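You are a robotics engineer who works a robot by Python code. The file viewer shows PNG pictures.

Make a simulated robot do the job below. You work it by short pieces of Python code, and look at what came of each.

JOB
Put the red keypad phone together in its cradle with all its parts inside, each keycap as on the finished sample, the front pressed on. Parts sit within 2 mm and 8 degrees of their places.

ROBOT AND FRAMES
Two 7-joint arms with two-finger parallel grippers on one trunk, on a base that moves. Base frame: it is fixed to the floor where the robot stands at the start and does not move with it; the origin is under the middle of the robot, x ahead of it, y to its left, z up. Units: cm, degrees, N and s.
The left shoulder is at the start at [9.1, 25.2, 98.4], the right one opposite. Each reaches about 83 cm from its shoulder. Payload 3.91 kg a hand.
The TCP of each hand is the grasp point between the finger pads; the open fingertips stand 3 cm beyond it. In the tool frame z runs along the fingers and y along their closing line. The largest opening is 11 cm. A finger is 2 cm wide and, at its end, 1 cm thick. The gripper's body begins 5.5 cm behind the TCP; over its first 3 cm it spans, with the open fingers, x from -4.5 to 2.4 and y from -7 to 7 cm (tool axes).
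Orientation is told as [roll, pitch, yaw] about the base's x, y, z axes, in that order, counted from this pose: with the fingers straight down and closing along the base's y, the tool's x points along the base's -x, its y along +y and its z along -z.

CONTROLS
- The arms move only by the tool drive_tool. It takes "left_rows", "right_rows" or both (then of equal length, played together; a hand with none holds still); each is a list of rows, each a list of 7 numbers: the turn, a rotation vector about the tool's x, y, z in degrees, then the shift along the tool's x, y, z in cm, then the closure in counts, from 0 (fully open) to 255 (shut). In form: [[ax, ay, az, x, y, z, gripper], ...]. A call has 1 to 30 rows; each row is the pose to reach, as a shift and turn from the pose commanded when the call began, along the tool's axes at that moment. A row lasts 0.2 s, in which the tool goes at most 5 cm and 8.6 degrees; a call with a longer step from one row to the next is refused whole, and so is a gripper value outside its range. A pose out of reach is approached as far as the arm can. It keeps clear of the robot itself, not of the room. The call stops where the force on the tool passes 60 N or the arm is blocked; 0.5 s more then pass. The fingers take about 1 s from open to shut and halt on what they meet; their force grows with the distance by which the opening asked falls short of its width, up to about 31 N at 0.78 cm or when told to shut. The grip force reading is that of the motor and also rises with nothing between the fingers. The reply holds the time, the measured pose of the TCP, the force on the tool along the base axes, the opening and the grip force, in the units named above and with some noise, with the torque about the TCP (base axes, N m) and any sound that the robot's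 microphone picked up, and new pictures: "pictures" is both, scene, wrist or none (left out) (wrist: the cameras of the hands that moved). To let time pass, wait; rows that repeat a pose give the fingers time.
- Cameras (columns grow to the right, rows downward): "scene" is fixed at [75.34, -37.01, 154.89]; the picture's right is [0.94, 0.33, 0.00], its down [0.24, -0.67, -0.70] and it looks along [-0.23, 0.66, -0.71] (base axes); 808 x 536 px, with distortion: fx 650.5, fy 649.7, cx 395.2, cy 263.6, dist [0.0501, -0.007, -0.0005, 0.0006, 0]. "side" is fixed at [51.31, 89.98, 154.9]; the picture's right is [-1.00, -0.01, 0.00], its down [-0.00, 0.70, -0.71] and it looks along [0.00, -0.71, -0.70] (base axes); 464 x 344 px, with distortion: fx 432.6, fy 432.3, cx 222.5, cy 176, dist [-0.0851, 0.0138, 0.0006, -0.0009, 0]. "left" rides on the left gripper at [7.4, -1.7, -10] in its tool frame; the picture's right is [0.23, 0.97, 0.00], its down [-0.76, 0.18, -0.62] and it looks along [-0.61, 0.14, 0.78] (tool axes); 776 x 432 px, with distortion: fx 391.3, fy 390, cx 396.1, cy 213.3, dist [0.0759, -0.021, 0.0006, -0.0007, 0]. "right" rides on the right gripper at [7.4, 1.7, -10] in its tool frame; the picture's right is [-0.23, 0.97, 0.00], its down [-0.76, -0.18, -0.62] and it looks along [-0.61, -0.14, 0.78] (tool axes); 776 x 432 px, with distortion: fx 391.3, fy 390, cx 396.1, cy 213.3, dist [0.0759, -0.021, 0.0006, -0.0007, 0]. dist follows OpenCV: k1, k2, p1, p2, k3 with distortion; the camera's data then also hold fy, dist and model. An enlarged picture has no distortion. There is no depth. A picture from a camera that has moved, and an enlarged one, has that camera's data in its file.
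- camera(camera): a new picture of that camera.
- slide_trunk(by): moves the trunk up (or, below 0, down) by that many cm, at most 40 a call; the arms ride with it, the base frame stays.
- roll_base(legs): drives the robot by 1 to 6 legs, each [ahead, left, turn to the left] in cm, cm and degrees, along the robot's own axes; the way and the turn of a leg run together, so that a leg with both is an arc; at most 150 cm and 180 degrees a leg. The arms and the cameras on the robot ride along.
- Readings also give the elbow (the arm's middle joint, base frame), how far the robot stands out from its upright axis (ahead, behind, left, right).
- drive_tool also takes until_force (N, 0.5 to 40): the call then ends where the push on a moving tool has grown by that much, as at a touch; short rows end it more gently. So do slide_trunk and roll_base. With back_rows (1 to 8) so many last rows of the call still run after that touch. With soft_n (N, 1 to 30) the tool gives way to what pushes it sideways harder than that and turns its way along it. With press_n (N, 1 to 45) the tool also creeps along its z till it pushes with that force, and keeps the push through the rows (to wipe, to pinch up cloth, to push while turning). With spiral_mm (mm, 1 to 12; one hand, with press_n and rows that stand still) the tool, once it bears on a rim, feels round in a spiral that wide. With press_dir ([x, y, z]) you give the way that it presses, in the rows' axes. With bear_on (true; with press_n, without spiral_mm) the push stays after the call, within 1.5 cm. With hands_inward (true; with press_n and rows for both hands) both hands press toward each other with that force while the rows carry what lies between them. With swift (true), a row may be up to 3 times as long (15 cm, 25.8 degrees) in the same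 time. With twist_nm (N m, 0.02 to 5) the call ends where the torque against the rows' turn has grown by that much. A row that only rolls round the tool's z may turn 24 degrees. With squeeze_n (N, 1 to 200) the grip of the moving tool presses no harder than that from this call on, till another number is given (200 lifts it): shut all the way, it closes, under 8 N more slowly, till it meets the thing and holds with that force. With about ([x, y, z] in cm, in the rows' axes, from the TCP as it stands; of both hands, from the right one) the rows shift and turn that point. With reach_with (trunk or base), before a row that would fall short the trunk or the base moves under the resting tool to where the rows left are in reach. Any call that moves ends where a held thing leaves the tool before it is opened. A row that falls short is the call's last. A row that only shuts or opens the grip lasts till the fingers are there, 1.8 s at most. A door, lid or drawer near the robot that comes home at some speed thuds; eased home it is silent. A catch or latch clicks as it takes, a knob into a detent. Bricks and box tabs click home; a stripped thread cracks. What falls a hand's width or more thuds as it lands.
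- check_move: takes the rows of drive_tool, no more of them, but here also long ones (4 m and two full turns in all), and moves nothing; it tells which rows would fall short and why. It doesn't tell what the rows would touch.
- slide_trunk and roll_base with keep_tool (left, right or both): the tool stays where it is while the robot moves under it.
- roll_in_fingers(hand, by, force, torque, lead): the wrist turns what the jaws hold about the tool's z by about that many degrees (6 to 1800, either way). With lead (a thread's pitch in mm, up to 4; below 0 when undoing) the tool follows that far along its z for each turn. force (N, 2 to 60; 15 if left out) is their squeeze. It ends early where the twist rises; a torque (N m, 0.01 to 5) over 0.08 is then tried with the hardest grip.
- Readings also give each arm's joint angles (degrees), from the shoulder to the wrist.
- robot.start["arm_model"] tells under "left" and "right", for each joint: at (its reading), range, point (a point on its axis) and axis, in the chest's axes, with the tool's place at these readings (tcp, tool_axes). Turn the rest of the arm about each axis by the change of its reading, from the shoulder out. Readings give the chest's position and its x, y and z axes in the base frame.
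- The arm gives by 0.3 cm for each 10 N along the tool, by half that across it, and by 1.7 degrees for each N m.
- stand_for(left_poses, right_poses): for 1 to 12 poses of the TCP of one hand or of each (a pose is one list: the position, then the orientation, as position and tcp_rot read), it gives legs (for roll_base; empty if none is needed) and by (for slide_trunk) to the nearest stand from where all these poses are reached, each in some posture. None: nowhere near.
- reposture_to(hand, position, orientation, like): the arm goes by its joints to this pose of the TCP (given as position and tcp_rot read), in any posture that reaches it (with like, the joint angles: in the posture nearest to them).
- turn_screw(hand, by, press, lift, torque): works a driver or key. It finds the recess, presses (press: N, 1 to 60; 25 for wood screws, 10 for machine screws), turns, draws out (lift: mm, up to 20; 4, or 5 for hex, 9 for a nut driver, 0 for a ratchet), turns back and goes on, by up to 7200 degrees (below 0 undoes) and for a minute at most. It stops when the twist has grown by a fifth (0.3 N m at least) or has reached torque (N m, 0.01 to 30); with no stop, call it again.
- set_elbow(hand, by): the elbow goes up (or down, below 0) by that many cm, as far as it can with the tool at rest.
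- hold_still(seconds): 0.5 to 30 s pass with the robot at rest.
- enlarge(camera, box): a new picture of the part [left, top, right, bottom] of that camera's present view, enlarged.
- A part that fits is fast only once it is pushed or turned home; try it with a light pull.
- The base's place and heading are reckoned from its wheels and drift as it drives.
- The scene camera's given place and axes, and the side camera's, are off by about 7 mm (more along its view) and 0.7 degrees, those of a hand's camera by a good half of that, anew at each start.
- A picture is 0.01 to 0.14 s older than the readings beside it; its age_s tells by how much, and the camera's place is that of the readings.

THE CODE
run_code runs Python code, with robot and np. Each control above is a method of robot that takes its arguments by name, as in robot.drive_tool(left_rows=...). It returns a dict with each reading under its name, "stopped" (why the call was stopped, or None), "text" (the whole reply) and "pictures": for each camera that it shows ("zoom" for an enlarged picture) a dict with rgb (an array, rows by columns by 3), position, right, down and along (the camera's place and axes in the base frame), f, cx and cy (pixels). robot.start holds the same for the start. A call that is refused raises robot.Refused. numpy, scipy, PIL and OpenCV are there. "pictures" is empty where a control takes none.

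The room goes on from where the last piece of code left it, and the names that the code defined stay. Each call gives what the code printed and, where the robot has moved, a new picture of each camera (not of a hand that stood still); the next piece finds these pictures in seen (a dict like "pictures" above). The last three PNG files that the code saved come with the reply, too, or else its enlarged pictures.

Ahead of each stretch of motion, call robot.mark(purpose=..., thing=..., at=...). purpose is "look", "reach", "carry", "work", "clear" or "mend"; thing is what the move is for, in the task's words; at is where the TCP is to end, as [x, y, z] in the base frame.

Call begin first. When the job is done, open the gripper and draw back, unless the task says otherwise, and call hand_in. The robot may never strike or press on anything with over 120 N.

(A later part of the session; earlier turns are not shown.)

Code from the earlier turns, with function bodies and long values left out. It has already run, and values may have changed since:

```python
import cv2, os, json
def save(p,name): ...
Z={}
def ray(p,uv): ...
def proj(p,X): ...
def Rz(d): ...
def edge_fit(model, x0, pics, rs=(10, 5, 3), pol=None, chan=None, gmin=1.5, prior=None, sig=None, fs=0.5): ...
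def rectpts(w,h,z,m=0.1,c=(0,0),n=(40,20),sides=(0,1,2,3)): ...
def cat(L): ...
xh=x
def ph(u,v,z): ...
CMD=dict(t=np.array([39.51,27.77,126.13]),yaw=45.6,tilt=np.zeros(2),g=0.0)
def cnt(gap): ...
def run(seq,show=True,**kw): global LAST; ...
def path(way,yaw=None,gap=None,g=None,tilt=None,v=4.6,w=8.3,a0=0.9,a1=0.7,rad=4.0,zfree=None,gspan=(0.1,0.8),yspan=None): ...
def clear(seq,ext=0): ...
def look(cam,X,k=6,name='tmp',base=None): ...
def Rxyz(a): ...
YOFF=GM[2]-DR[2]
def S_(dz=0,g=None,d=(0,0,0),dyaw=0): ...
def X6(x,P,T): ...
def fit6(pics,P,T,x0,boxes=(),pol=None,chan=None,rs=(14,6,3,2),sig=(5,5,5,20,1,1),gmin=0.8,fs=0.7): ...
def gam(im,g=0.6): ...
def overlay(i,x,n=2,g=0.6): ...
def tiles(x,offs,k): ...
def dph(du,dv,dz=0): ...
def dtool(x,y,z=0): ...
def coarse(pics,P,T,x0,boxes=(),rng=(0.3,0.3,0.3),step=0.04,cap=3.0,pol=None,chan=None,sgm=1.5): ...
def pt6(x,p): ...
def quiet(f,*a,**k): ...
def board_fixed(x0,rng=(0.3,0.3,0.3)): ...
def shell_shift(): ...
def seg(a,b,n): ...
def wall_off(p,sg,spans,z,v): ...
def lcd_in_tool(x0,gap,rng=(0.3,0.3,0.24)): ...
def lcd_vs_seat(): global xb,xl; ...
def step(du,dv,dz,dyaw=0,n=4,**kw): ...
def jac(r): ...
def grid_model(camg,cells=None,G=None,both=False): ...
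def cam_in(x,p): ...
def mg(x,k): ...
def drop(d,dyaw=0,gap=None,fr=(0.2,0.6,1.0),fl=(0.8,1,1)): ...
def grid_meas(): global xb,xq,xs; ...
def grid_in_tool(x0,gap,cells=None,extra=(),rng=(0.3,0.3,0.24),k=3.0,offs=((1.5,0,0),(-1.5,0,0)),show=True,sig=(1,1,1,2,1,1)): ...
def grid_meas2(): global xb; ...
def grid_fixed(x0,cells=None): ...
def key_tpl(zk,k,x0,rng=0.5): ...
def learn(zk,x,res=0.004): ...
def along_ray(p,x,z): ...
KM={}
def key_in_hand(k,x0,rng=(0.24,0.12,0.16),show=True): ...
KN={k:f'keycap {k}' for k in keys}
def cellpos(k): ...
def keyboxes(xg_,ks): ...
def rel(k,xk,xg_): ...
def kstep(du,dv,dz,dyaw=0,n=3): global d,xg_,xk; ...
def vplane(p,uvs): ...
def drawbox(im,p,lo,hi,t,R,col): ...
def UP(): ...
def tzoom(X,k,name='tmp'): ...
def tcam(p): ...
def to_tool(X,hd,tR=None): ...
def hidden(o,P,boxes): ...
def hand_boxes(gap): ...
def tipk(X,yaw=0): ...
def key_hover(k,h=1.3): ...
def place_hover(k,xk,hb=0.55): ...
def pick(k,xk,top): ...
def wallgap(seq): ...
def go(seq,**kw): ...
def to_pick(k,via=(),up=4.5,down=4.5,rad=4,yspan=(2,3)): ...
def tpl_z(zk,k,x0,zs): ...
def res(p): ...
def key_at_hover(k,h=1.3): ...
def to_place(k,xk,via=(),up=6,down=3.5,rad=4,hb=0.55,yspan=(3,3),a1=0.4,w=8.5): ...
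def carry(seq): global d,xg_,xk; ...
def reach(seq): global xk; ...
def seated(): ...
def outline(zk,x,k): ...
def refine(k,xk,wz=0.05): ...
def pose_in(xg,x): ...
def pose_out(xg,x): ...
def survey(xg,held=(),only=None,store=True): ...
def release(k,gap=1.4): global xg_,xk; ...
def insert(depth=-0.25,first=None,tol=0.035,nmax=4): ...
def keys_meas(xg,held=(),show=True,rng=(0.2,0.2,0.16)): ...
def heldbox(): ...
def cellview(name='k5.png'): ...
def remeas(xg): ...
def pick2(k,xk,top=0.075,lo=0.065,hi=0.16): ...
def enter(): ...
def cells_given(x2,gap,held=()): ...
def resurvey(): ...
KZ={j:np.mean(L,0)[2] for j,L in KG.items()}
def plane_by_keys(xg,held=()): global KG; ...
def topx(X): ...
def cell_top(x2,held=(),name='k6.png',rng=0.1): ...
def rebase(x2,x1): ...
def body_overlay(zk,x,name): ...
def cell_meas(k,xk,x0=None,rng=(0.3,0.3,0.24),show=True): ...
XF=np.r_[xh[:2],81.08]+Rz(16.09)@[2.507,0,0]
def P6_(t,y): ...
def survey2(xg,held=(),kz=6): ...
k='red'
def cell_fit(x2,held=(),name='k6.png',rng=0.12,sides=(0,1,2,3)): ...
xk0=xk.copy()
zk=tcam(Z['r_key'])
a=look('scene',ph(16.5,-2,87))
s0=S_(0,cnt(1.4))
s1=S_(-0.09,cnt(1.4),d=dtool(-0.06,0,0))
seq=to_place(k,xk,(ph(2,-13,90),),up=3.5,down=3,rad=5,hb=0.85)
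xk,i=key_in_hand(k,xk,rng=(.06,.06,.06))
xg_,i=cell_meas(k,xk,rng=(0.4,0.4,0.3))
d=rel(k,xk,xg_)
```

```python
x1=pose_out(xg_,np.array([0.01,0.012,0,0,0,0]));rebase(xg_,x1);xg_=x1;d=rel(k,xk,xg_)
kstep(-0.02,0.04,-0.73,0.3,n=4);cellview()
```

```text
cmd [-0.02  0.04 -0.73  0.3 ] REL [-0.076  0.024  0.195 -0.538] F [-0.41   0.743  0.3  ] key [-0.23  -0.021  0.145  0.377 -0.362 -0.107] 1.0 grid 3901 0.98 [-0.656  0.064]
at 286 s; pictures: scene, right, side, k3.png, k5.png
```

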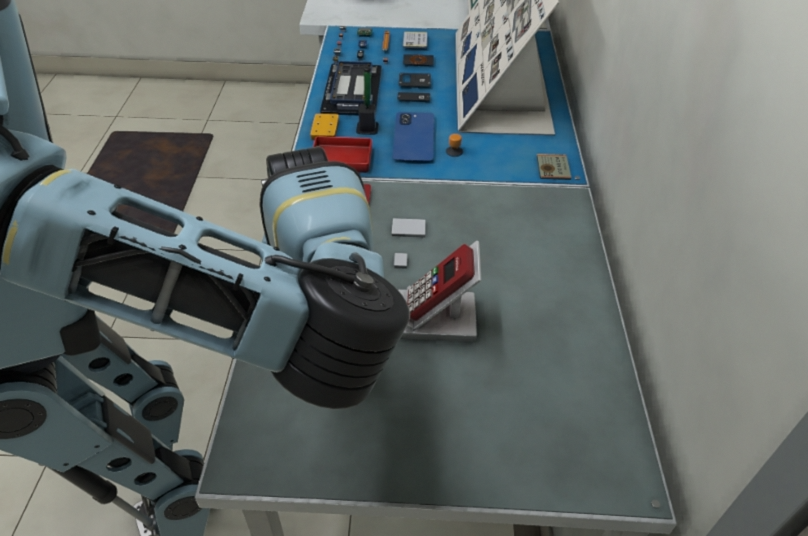

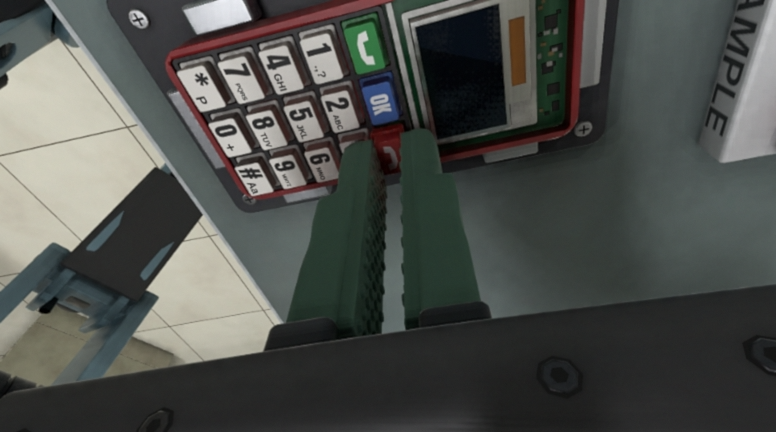

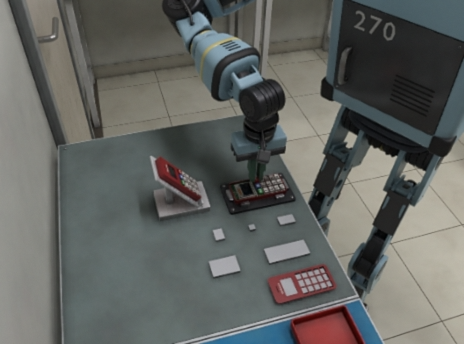

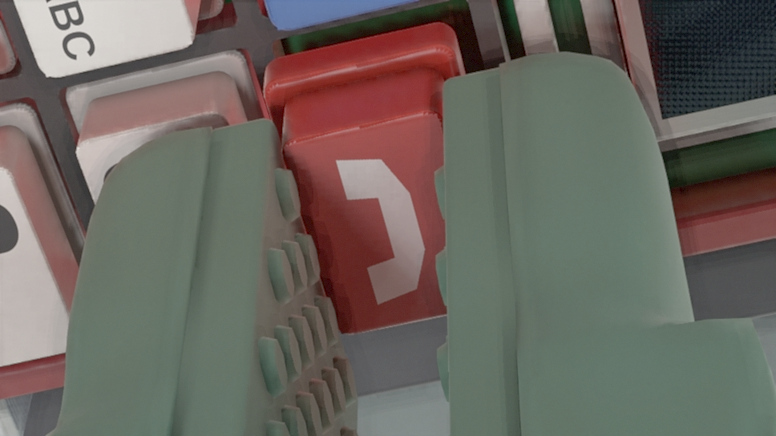

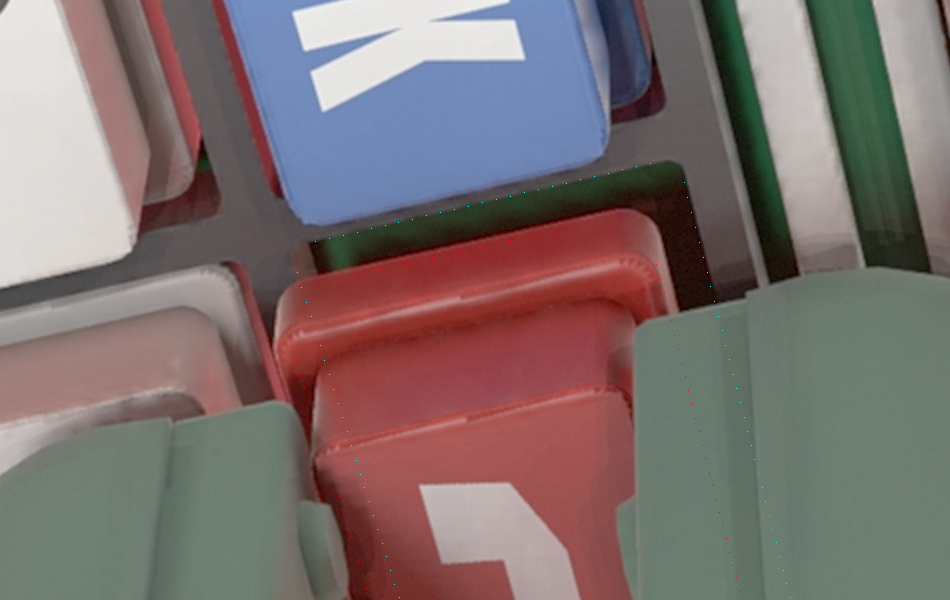

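```python
kstep(0.05,-0.01,-0.1,0.15,n=2)
if max(abs(d[0]),abs(d[1]))<0.04: kstep(-0.3*d[0],-0.3*d[1],-0.125-d[2],0,n=4)
cellview()
```

```text
cmd [ 0.05 -0.01 -0.1   0.15] REL [-0.07   0.025  0.072 -0.549] F [ 1.415  0.216 -0.5  ] key [-0.228 -0.021  0.143  0.383 -0.363 -0.135] 1.0 grid 3892 0.98 [-0.679  0.068]
at 287 s; pictures: scene, side, k3.png, k5.png
```

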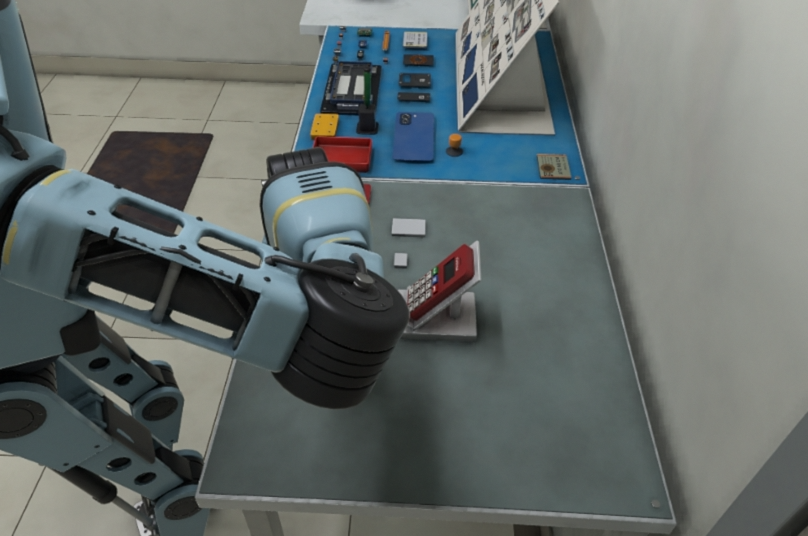

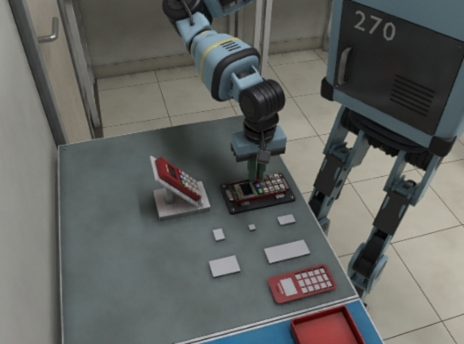

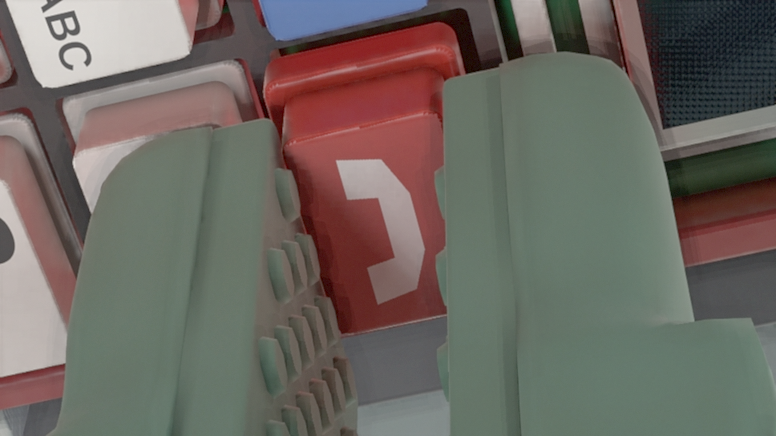

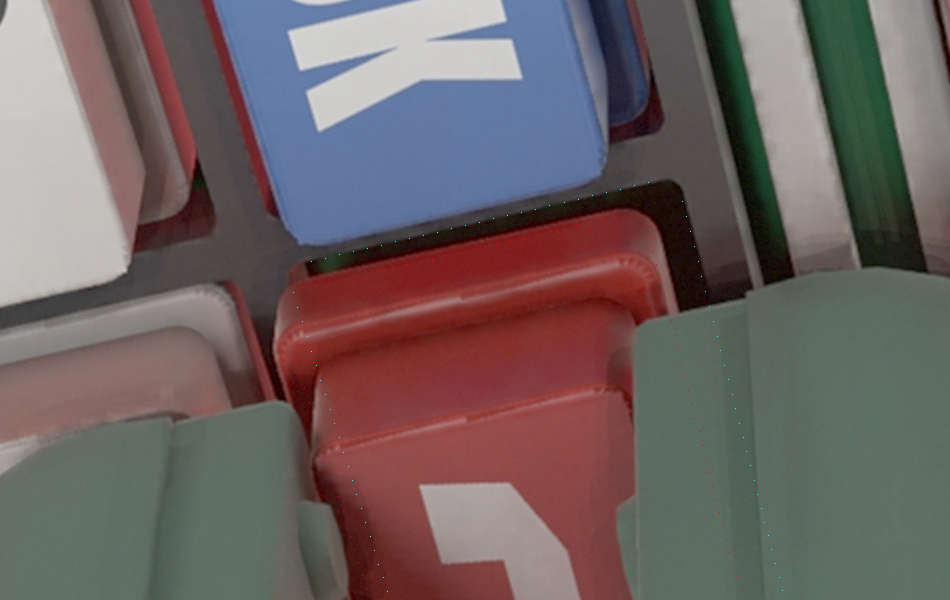

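```python
kstep(0.035,0.0,0.0,0.0,n=2)
if max(abs(d[0]),abs(d[1]))<0.045: kstep(-0.3*d[0],-0.3*d[1],-0.125-d[2],0,n=4)
cellview()
```

```text
cmd [0.035 0.    0.    0.   ] REL [ 0.017  0.041  0.058 -0.524] F [-0.261  0.179  0.7  ] key [-0.229 -0.021  0.144  0.378 -0.357 -0.113] 1.0 grid 3916 0.98 [-0.694  0.049]
cmd [-0.005 -0.012 -0.183  0.   ] REL [ 0.046  0.03  -0.032 -0.551] F [ 0.   0.  -0.8] key [-0.228 -0.021  0.142  0.383 -0.389 -0.141] 1.0 grid 3866 0.98 [-0.688  0.085]
at 288 s; pictures: scene, side, k3.png, k5.png
```

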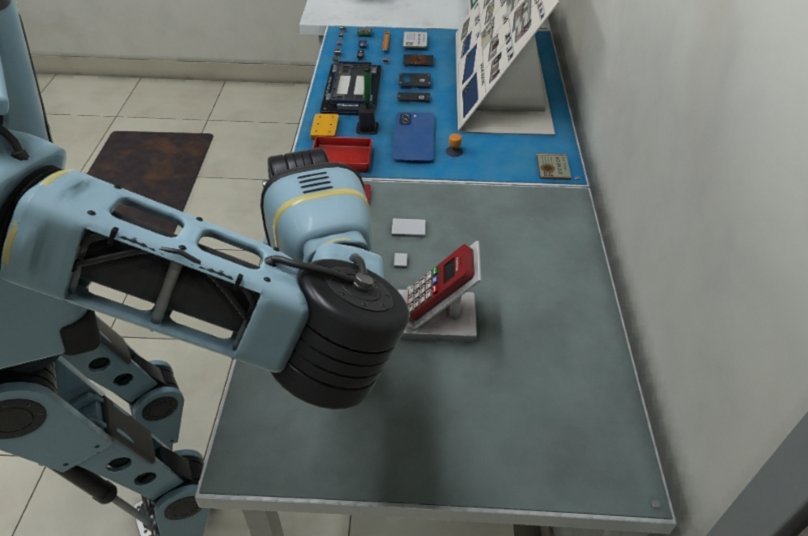

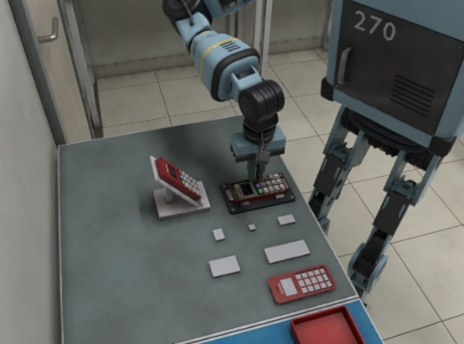

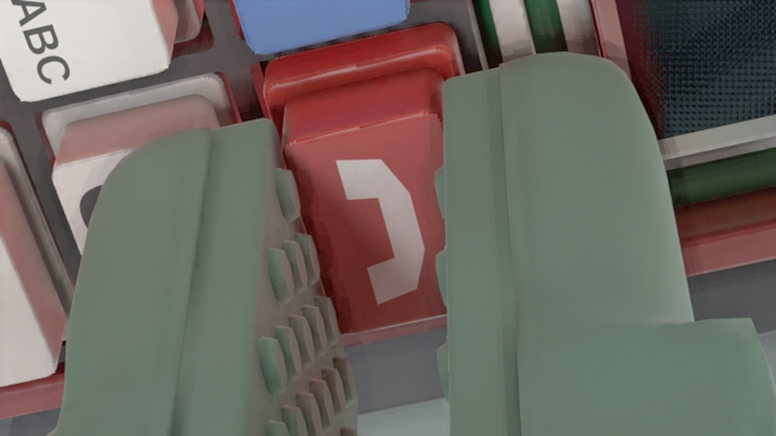

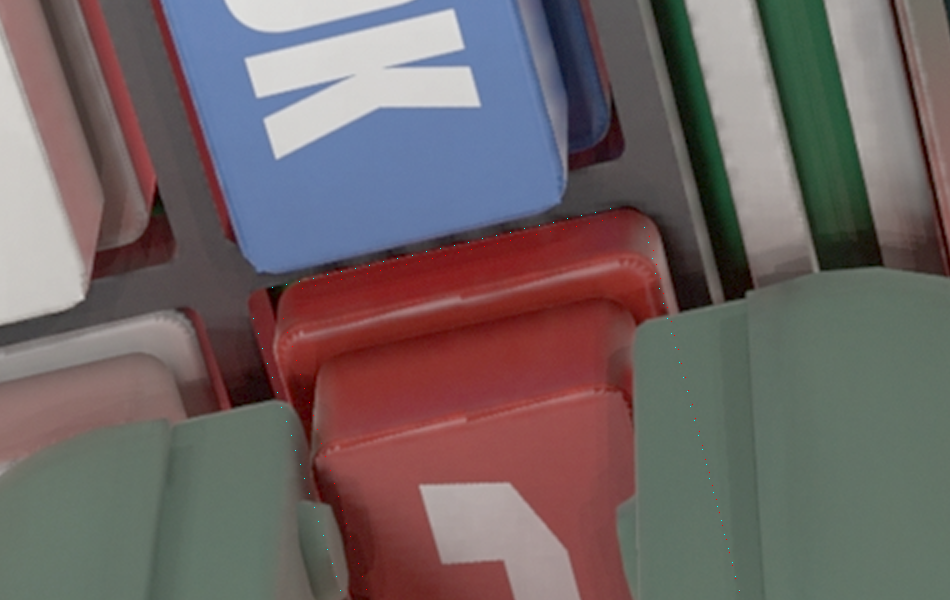

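```python
kstep(-0.015,-0.01,-0.04,0,n=2);cellview()
```

```text
cmd [-0.015 -0.01  -0.04   0.   ] REL [ 0.032 -0.026 -0.089 -0.48 ] F [-0.578 -0.562 -1.   ] key [-0.23  -0.021  0.146  0.371 -0.344 -0.09 ] 1.0 grid 3775 0.92 [-0.735  0.199]
at 289 s; pictures: scene, side, k3.png, k5.png
```

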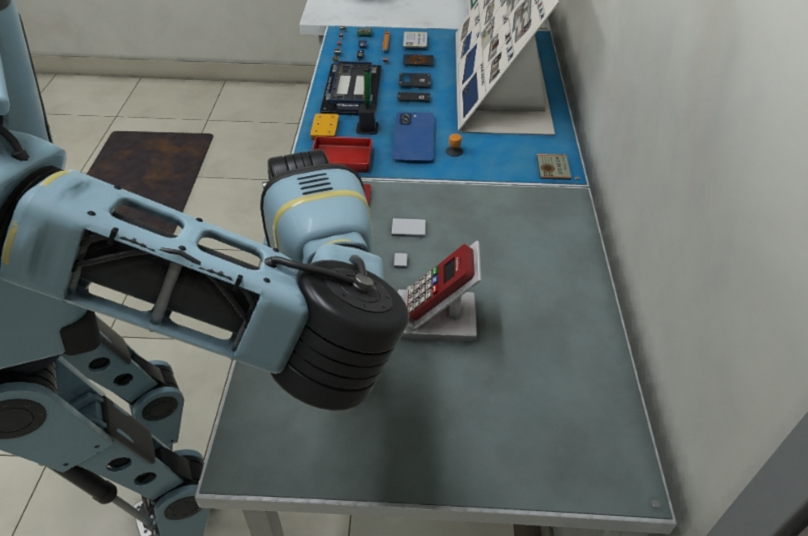

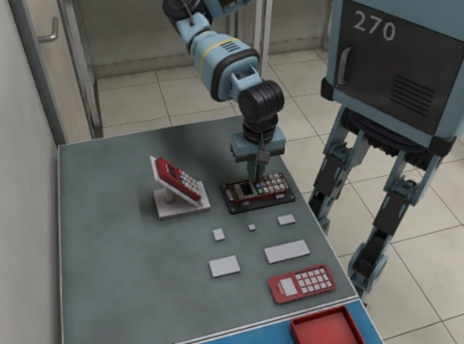

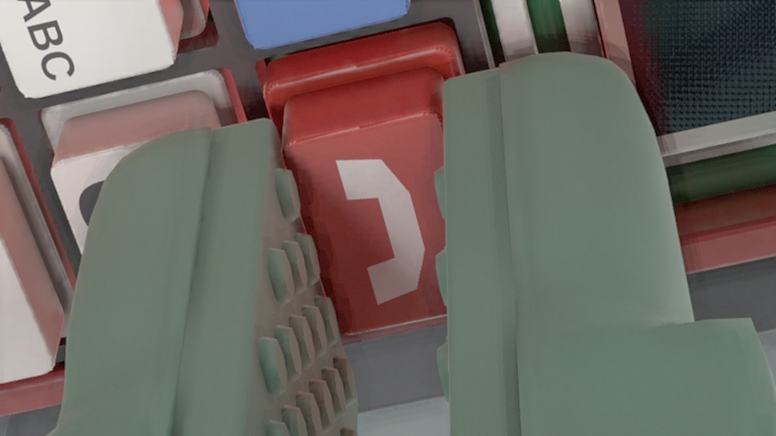

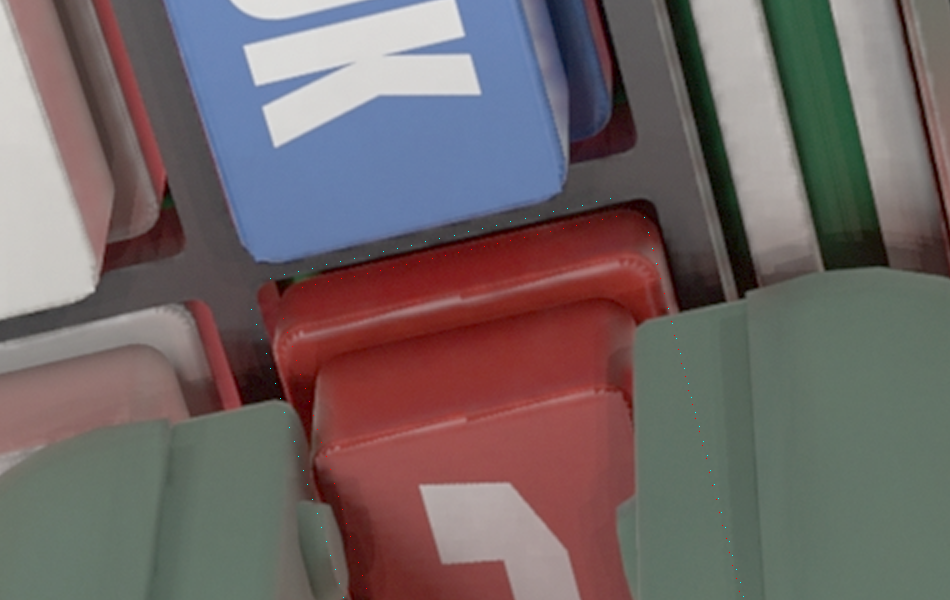

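```python
release(k)
KZ['red']=0.5
out,c_,res_=survey2(xg_);print(c_)
for j,(p,pz) in out.items(): print(j,(p-np.r_[cellpos(j),-90,0,0]).round(3))
```

```text
t289.3 pos[43.68, 19.2, 86.17] rot[-0.1, 0.2, -74.6] F[-0.2, -0.1, -0.1] gap1.42 gf0.1 q[71, 37, -96, 115, -120, 80, 21] trunk0.5  err [-0.001 -0.003  0.042] {'left_mean force': [0.3, -0.14, 0.04], 'right_mean force': [0.14, 0.01, -0.12], "right joints allow a turn about the tool's z of": [190.0, -210.0]}
in hand [-0.196 -0.027 -0.163  0.776 -0.076 -0.467] 356 0.04 1.0
seat [ 0.027 -0.028 -0.378 -0.077]
[0.057 0.007 0.013]
green [ 0.025  0.024  0.59   0.208  0.637 -0.334]
ok [0.02  0.016 0.574 0.212 0.436 0.252]
5 [0.01  0.024 0.566 0.308 0.292 0.671]
4 [0.033 0.025 0.621 0.096 0.479 1.131]
6 [-0.009  0.008  0.539  0.157  0.577  0.684]
* [-0.01   0.039  0.556  0.159  0.031  0.655]
0 [-0.021  0.035  0.535  0.214  0.437  0.511]
# [-0.01   0.027  0.546  0.007  0.368  0.431]
9 [0.001 0.035 0.559 0.223 0.305 0.445]
8 [-0.009  0.017  0.547  0.055  0.439  0.659]
7 [0.018 0.014 0.594 0.262 0.206 0.14 ]
2 [0.027 0.04  0.603 0.45  0.28  0.132]
1 [-0.001  0.038  0.543  0.282  0.58   0.662]
red [ 0.025 -0.034  0.498 -0.067  0.179  0.261]
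at 289 s; pictures: scene, right, side, k4.png
```

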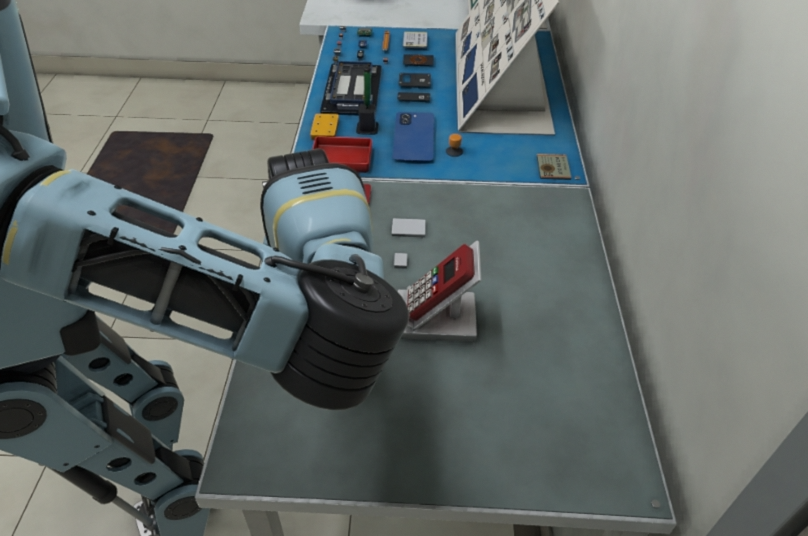

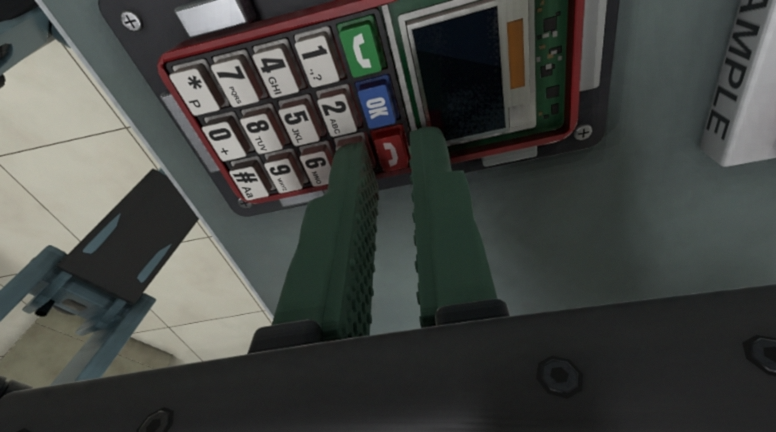

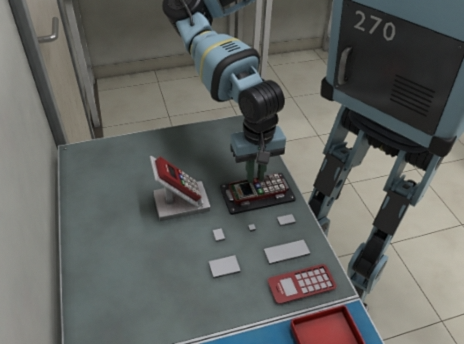

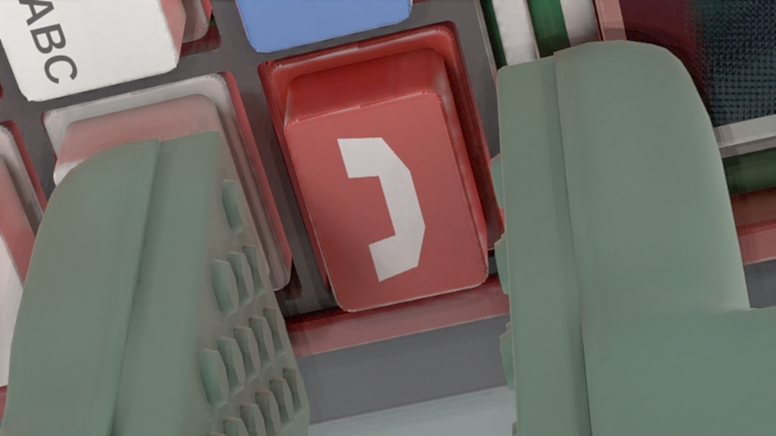

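```python
a=look('side',XF,k=5);b=look('scene',XF,k=6)
save(cv2.resize(gam(a['rgb']),None,fx=2.5,fy=2.5,interpolation=cv2.INTER_CUBIC),'f1.png');save(cv2.resize(gam(b['rgb']),None,fx=1.5,fy=1.5,interpolation=cv2.INTER_CUBIC),'f2.png')
```

```text
at 289 s; pictures: f1.png, f2.png
```

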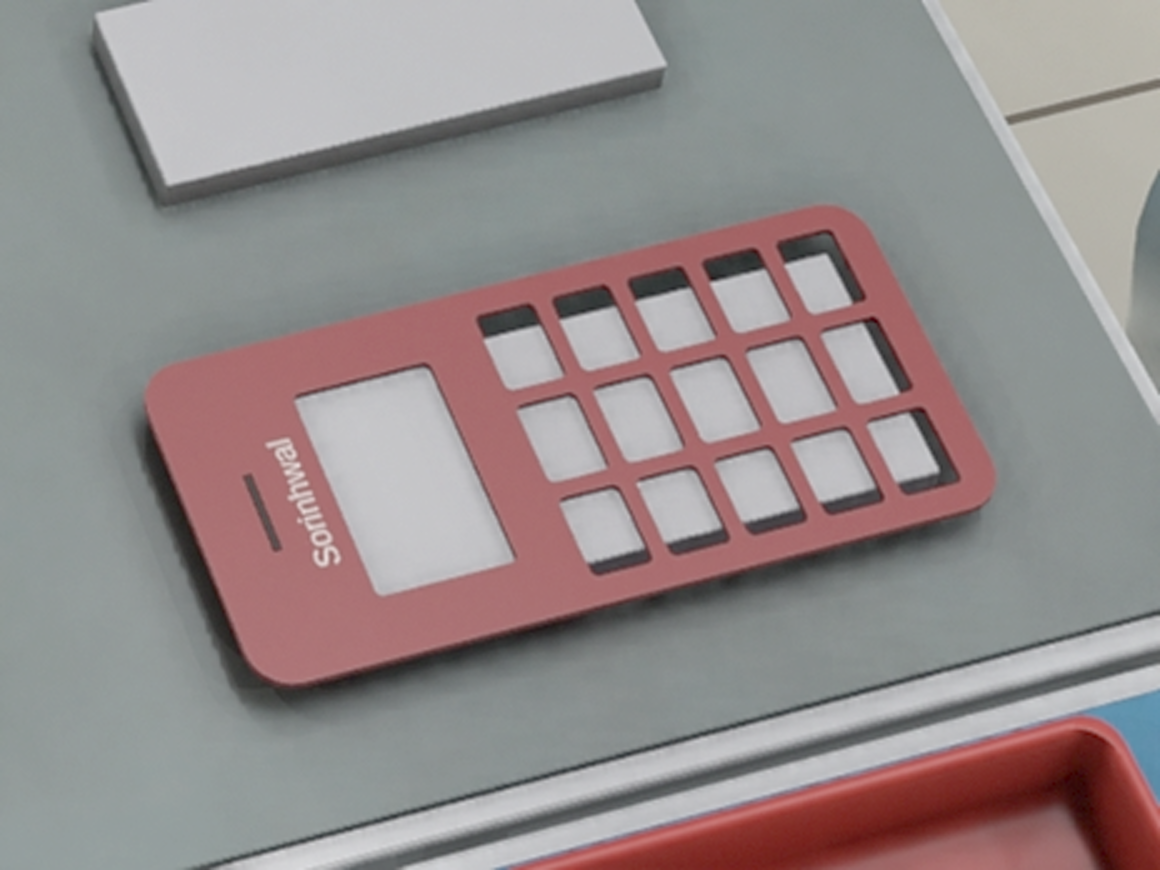

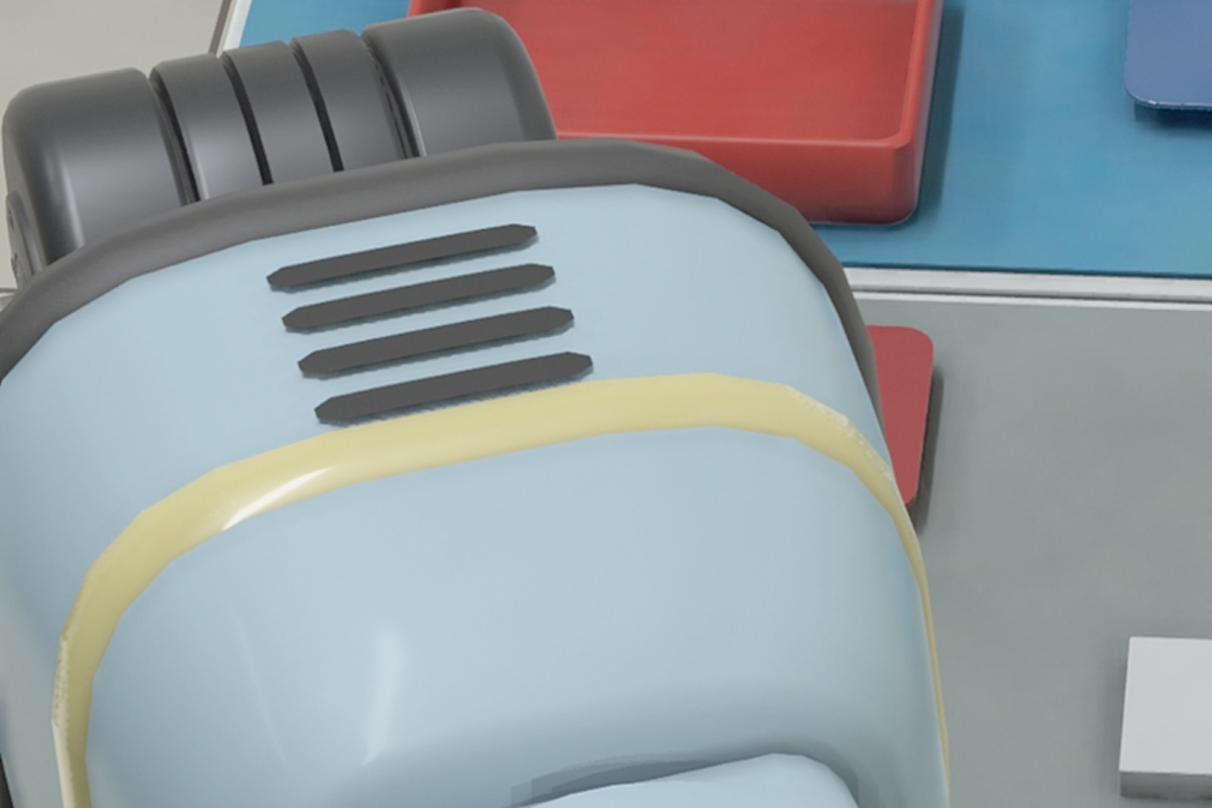

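```python
UG=0.4
XG=XF+Rz(16.09)@[UG,0,0];hovF=tipk(XG+[0,0,1.3])+dph(-0.1,0.0);yF=16.09+YOFF
seq=path([CMD['t']+[0,0,4],hovF+[0,0,4],hovF],yaw=yF,gap=7.0,rad=4,a1=0.6,gspan=(0.25,0.8),yspan=(2,3));print(len(seq),clear(seq))
robot.mark(purpose='reach',thing='front of the phone',at=[float(a) for a in hovF-[0,0,1.5]])
r=go(seq)
```

```text
16 9.48
t292.9 pos[36.05, 45.46, 85.46] rot[-0.1, 0.0, 15.7] F[0.2, 0.6, -0.2] gap7.01 gf0.0 q[77, -14, -98, 45, -102, 74, -88] trunk0.5  err [0.028 0.042 0.107] {"right joints allow a turn about the tool's z of": [260.0, -80.0]}
at 293 s; pictures: scene, right, side
```

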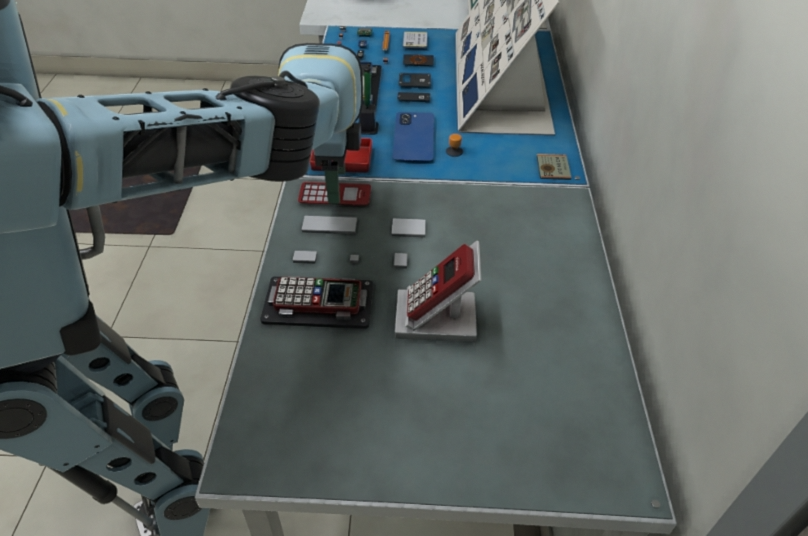

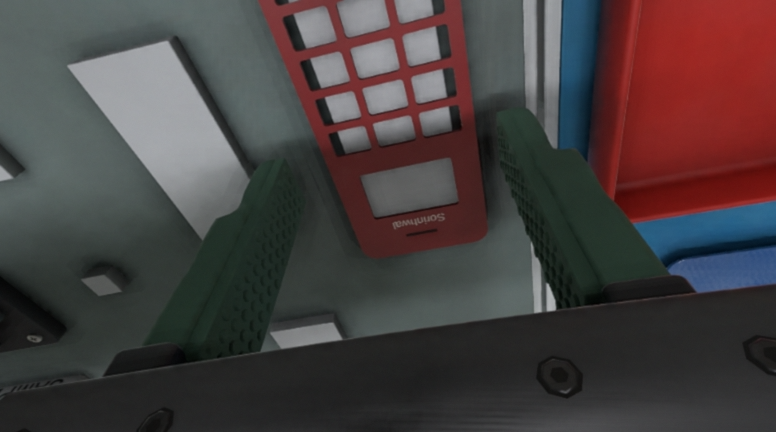

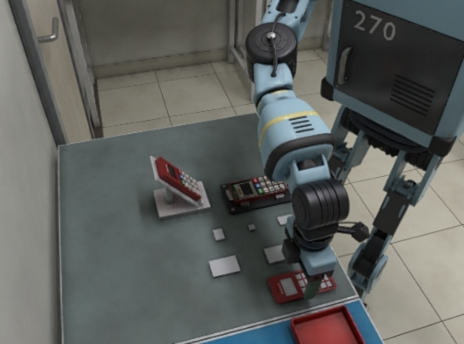

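```python
FD=dict(pu=1.313,pv=1.71,hu=1.0,hv=1.385,t=0.12,c=2.52,L=12.55,Wd=5.8)
def front_model(camg,F=None,outer=True):
    F=F or FD;L=[]
    for a in range(-2,3):
        for b in(-1,0,1):
            c=np.array([a*F['pu'],b*F['pv']])
            for sd,nrm in enumerate([(0,-1),(1,0),(0,1),(-1,0)]):
                facing=np.dot(camg[:2]-c-np.array(nrm)*[F['hu']/2,F['hv']/2],nrm)<0
                L.append(rectpts(F['hu'],F['hv'],-F['t'] if facing else 0,0.2,c=c,n=(6,8),sides=(sd,)))
    if outer:
        for sd,nrm in enumerate([(0,-1),(1,0),(0,1),(-1,0)]):
            facing=np.dot(camg[:2]-[F['c'],0]-np.array(nrm)*[F['L']/2,F['Wd']/2],nrm)>0
            P_,T_=rectpts(F['L'],F['Wd'],-F['t'] if facing else 0,0.9,c=(F['c'],0),n=(80,30),sides=(sd,));L.append((P_,-T_))
    return cat(L)
FCH=[-1,0.5,0.5]
def ftiles(x0,k=3.0,offs=((0.2,0,0),(2.6,0,0),(6.2,0,0))): return tiles(x0,offs,k)
x0=to_tool(np.r_[xh[:2],81.08],16.09);print(x0)
pics=ftiles(x0);bx=hand_boxes(7.05);Pf,Tf=front_model(cam_in(x0,pics[0]))
x1=coarse(pics,Pf,Tf,x0,bx,rng=(0.32,0.32,0.24),pol=1,chan=FCH,cap=3)
xf,i=fit6(pics,Pf,Tf,x1,bx,pol=1,chan=FCH,rs=(4,3,2),sig=(1,1,1,2,1,1),gmin=1.5);print(xf,i['n'],i['inl'],i['med'])
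save(overlay(i,xf,1),'f1.png')
a=look('scene',ph(0,0,82.6));save(cv2.resize(gam(a['rgb']),None,fx=1.5,fy=1.5,interpolation=cv2.INTER_CUBIC),'f2.png')
```

```text
[-2.804 -0.116 -1.258  0.327 -0.015 -0.063]
[-2.984  0.098 -1.429  0.419  0.087 -0.293] 790 0.4810126582278481 1.5683746774993736
at 293 s; pictures: f1.png, f2.png
```

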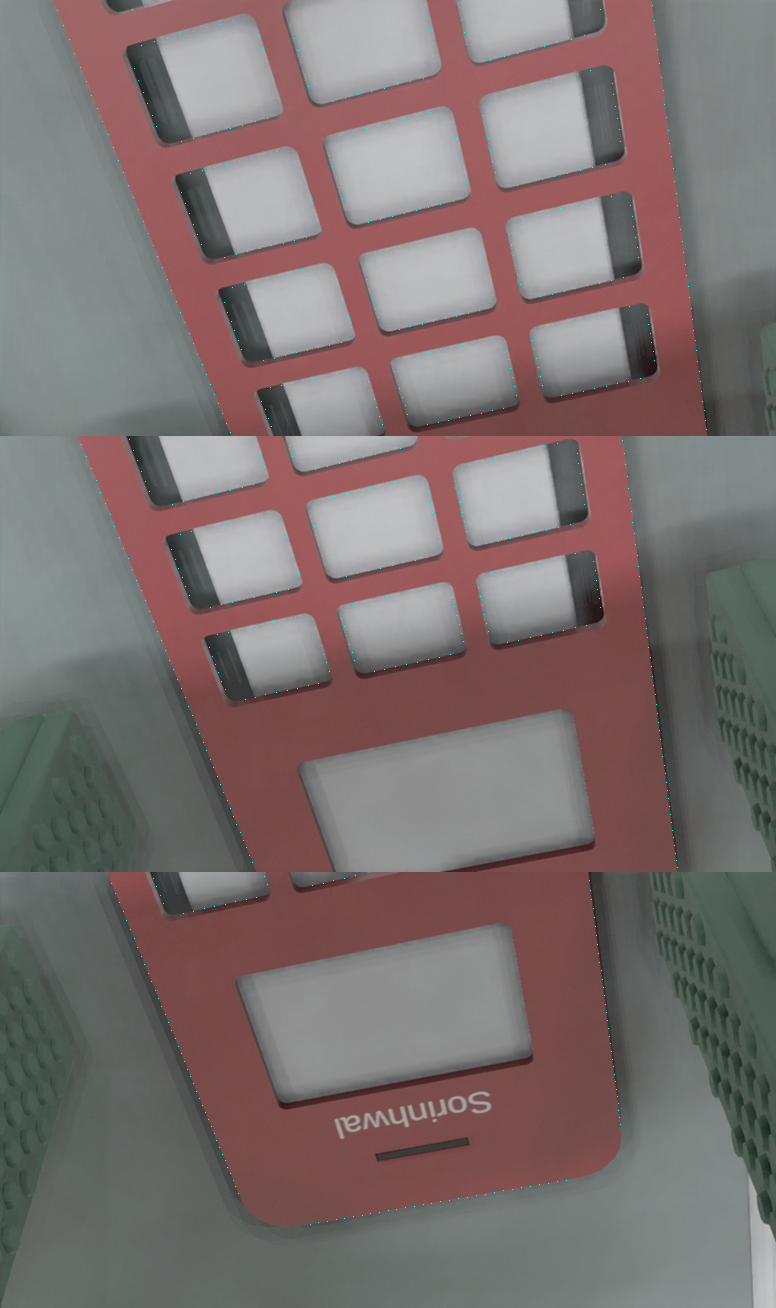

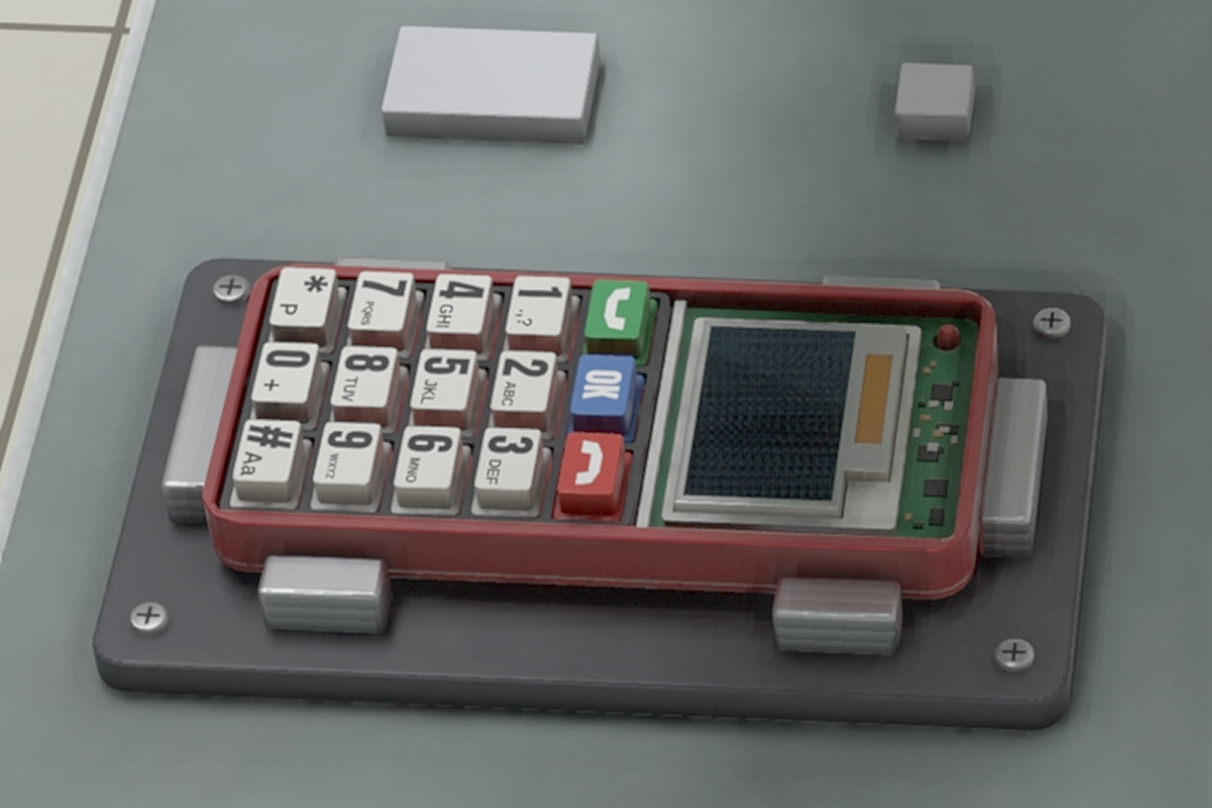

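```python
def front_model(F=None,outer=True,win=True):
    F=F or FD
    L=[rectpts(F['hu'],F['hv'],0,0.2,c=(a*F['pu'],b*F['pv']),n=(6,8)) for a in range(-2,3) for b in(-1,0,1)]
    if outer: P_,T_=rectpts(F['L'],F['Wd'],0,0.9,c=(F['c'],0),n=(80,30));L.append((P_,-T_))
    if win: L.append(rectpts(F['wl'],F['ww'],0,0.2,c=(F['wc'],0),n=(12,20)))
    return cat(L)
FD.update(hu=1.04,hv=1.44,wl=2.3,ww=3.45,wc=5.2)
o=np.asarray(pics[2]['position'])
def onfront(p,uv): 
    o_,d_=ray(p,np.array(uv,float));R=Rxyz([xf[4],xf[5],xf[3]]);oo=R.T@(o_-xf[:3]);dd=R.T@d_;return oo-dd*oo[2]/dd[2]
cn=np.array([onfront(pics[2],uv) for uv in[(236,976-872),(511,922-872),(534,1060-872),(280,1109-872)]]);print(cn)
FD.update(wc=cn[:,0].mean(),wl=cn[2:,0].mean()-cn[:2,0].mean(),ww=abs(cn[1:3,1].mean()-cn[[0,3],1].mean()))
names=['hu','hv','c','Wd','wl','ww','wc','pv']
P0_,T0_=front_model();vis=[]
for p in pics:
    Q=X6(xf,P0_,T0_)[0];u=proj(p,Q);vis.append(~hidden(o,Q,bx)&(u[:,0]>6)&(u[:,0]<770)&(u[:,1]>6)&(u[:,1]<428))
def mm(x,n_):
    F=dict(FD);F.update(zip(names,x[6:]));P_,T_=front_model(F);return X6(x[:6],P_[vis[n_]],T_[vis[n_]])
xx,i=edge_fit(mm,np.r_[xf,[FD[n_] for n_ in names]],pics,rs=(6,4,3,2),pol=1,chan=FCH,gmin=1.5,sig=(1,1,1,2,1,1)+(1,)*7+(0.002,),fs=0.7)
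print(xx[:6],dict(zip(names,xx[6:].round(3))),i['n'],i['inl'],i['med'])
i['pics']=pics;i['m']=mm;save(overlay(i,xx,1),'f1.png')
```

```text
[[ 4.134 -1.786  0.   ]
 [ 4.175  1.866 -0.   ]
 [ 6.436  1.844  0.   ]
 [ 6.455 -1.831  0.   ]]
[-3.012  0.105 -1.373  0.399  0.072 -0.145] {'hu': np.float64(1.033), 'hv': np.float64(1.432), 'c': np.float64(2.517), 'Wd': np.float64(5.777), 'wl': np.float64(2.334), 'ww': np.float64(3.676), 'wc': np.float64(5.31), 'pv': np.float64(1.711)} 902 1.0 0.07882574352667171
at 293 s; pictures: f1.png
```

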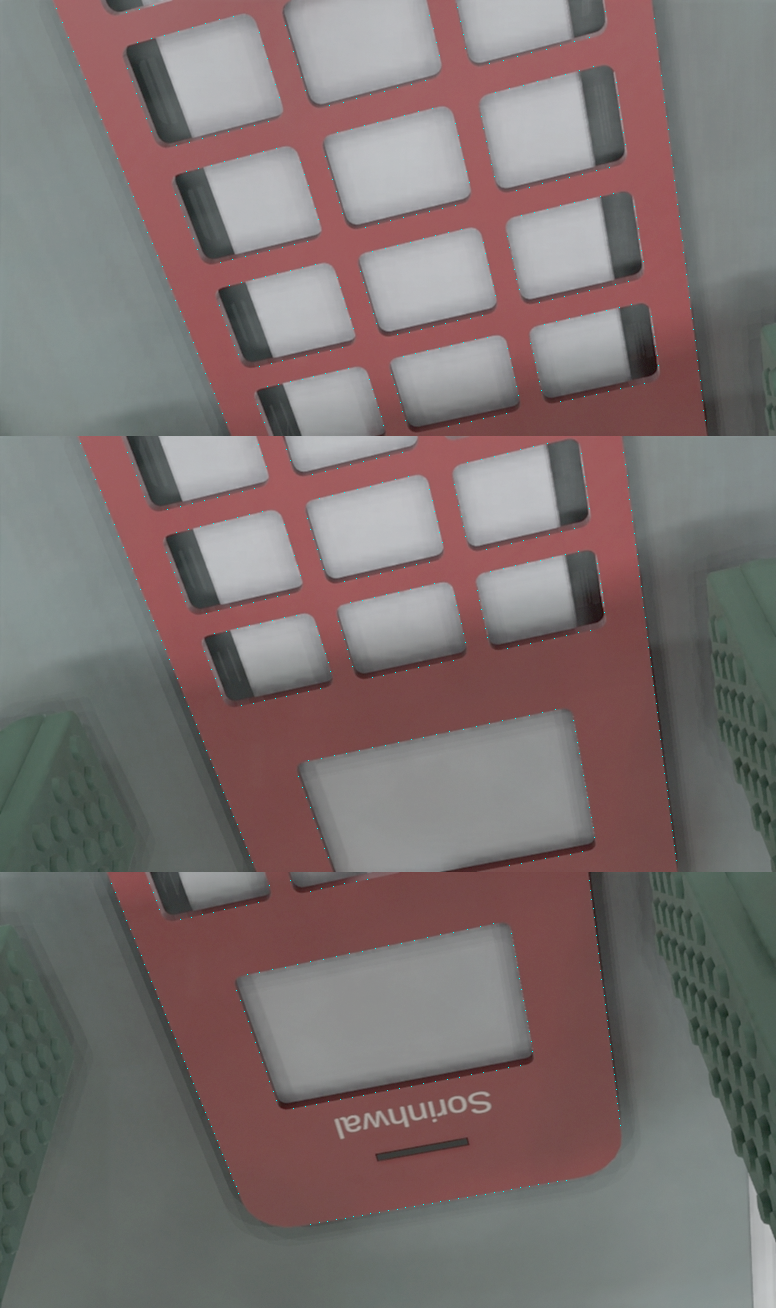

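```python
FD.update(zip(names,[float(a) for a in xx[6:]]));xf=xx[:6].copy();FM=front_model()
# thickness from the window's far wall
P_,T_=rectpts(FD['wl'],FD['ww'],0,0.3,c=(FD['wc'],0),n=(12,30),sides=(1,))
tt,i=edge_fit(lambda x,n_:X6(xf,P_-[0,0,x[0]],T_),[0.15],[pics[2]],rs=(3,2),pol=1,chan=[.58]*3,gmin=3);print('thickness',tt,i['n'],i['med']);FD['t']=float(tt[0])
def front_in_hand(x0,gap,rng=(0.2,0.2,0.2),show=True):
    pics=ftiles(x0,offs=((0.6,0,0),(3.0,0,0),(6.4,0,0)));bx=hand_boxes(gap)
    x1=coarse(pics,*FM,x0,bx,rng=rng,pol=1,chan=FCH,cap=3)
    x,i=fit6(pics,*FM,x1,bx,pol=1,chan=FCH,rs=(4,3,2),sig=(1,1,1,2,2,2),gmin=1.5)
    if show:print('front',x,'grip pt',pt6(x,[2.917,0,0]),i['n'],round(i['inl'],2),round(i['med'],2))
    return x,i
g_=pt6(xf,[2.917,0,0]);TOPF=0.2
seq=drop(dtool(g_[0],g_[1],g_[2]-TOPF),xf[3]*0.8,6.5,fr=(0.15,0.5,0.85,1.0),fl=(0.7,1,1,1))
robot.mark(purpose='reach',thing='front of the phone',at=[float(a) for a in seq[-1][0]])
r=run(seq,squeeze_n=12)
xf,i=front_in_hand(np.array([-2.917,0,TOPF,0,0,0]),6.55)
```

```text
thickness [0.15] 30 0.029931902890786777
t294.2 pos[35.93, 45.47, 83.89] rot[-0.1, 0.0, 16.1] F[0.8, -0.3, 0.4] gap6.47 gf0.0 q[76, -15, -99, 41, -103, 72, -90] trunk0.5  err [ 0.034 -0.043  0.103] {"right joints allow a turn about the tool's z of": [260.0, -80.0]}
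front [-2.922  0.064  0.153 -0.068  0.112 -0.169] grip pt [-0.005  0.06   0.162] 874 1.0 0.09
at 294 s; pictures: scene, right, side, 1385_zoom.png, 1386_zoom.png, 1387_zoom.png
```

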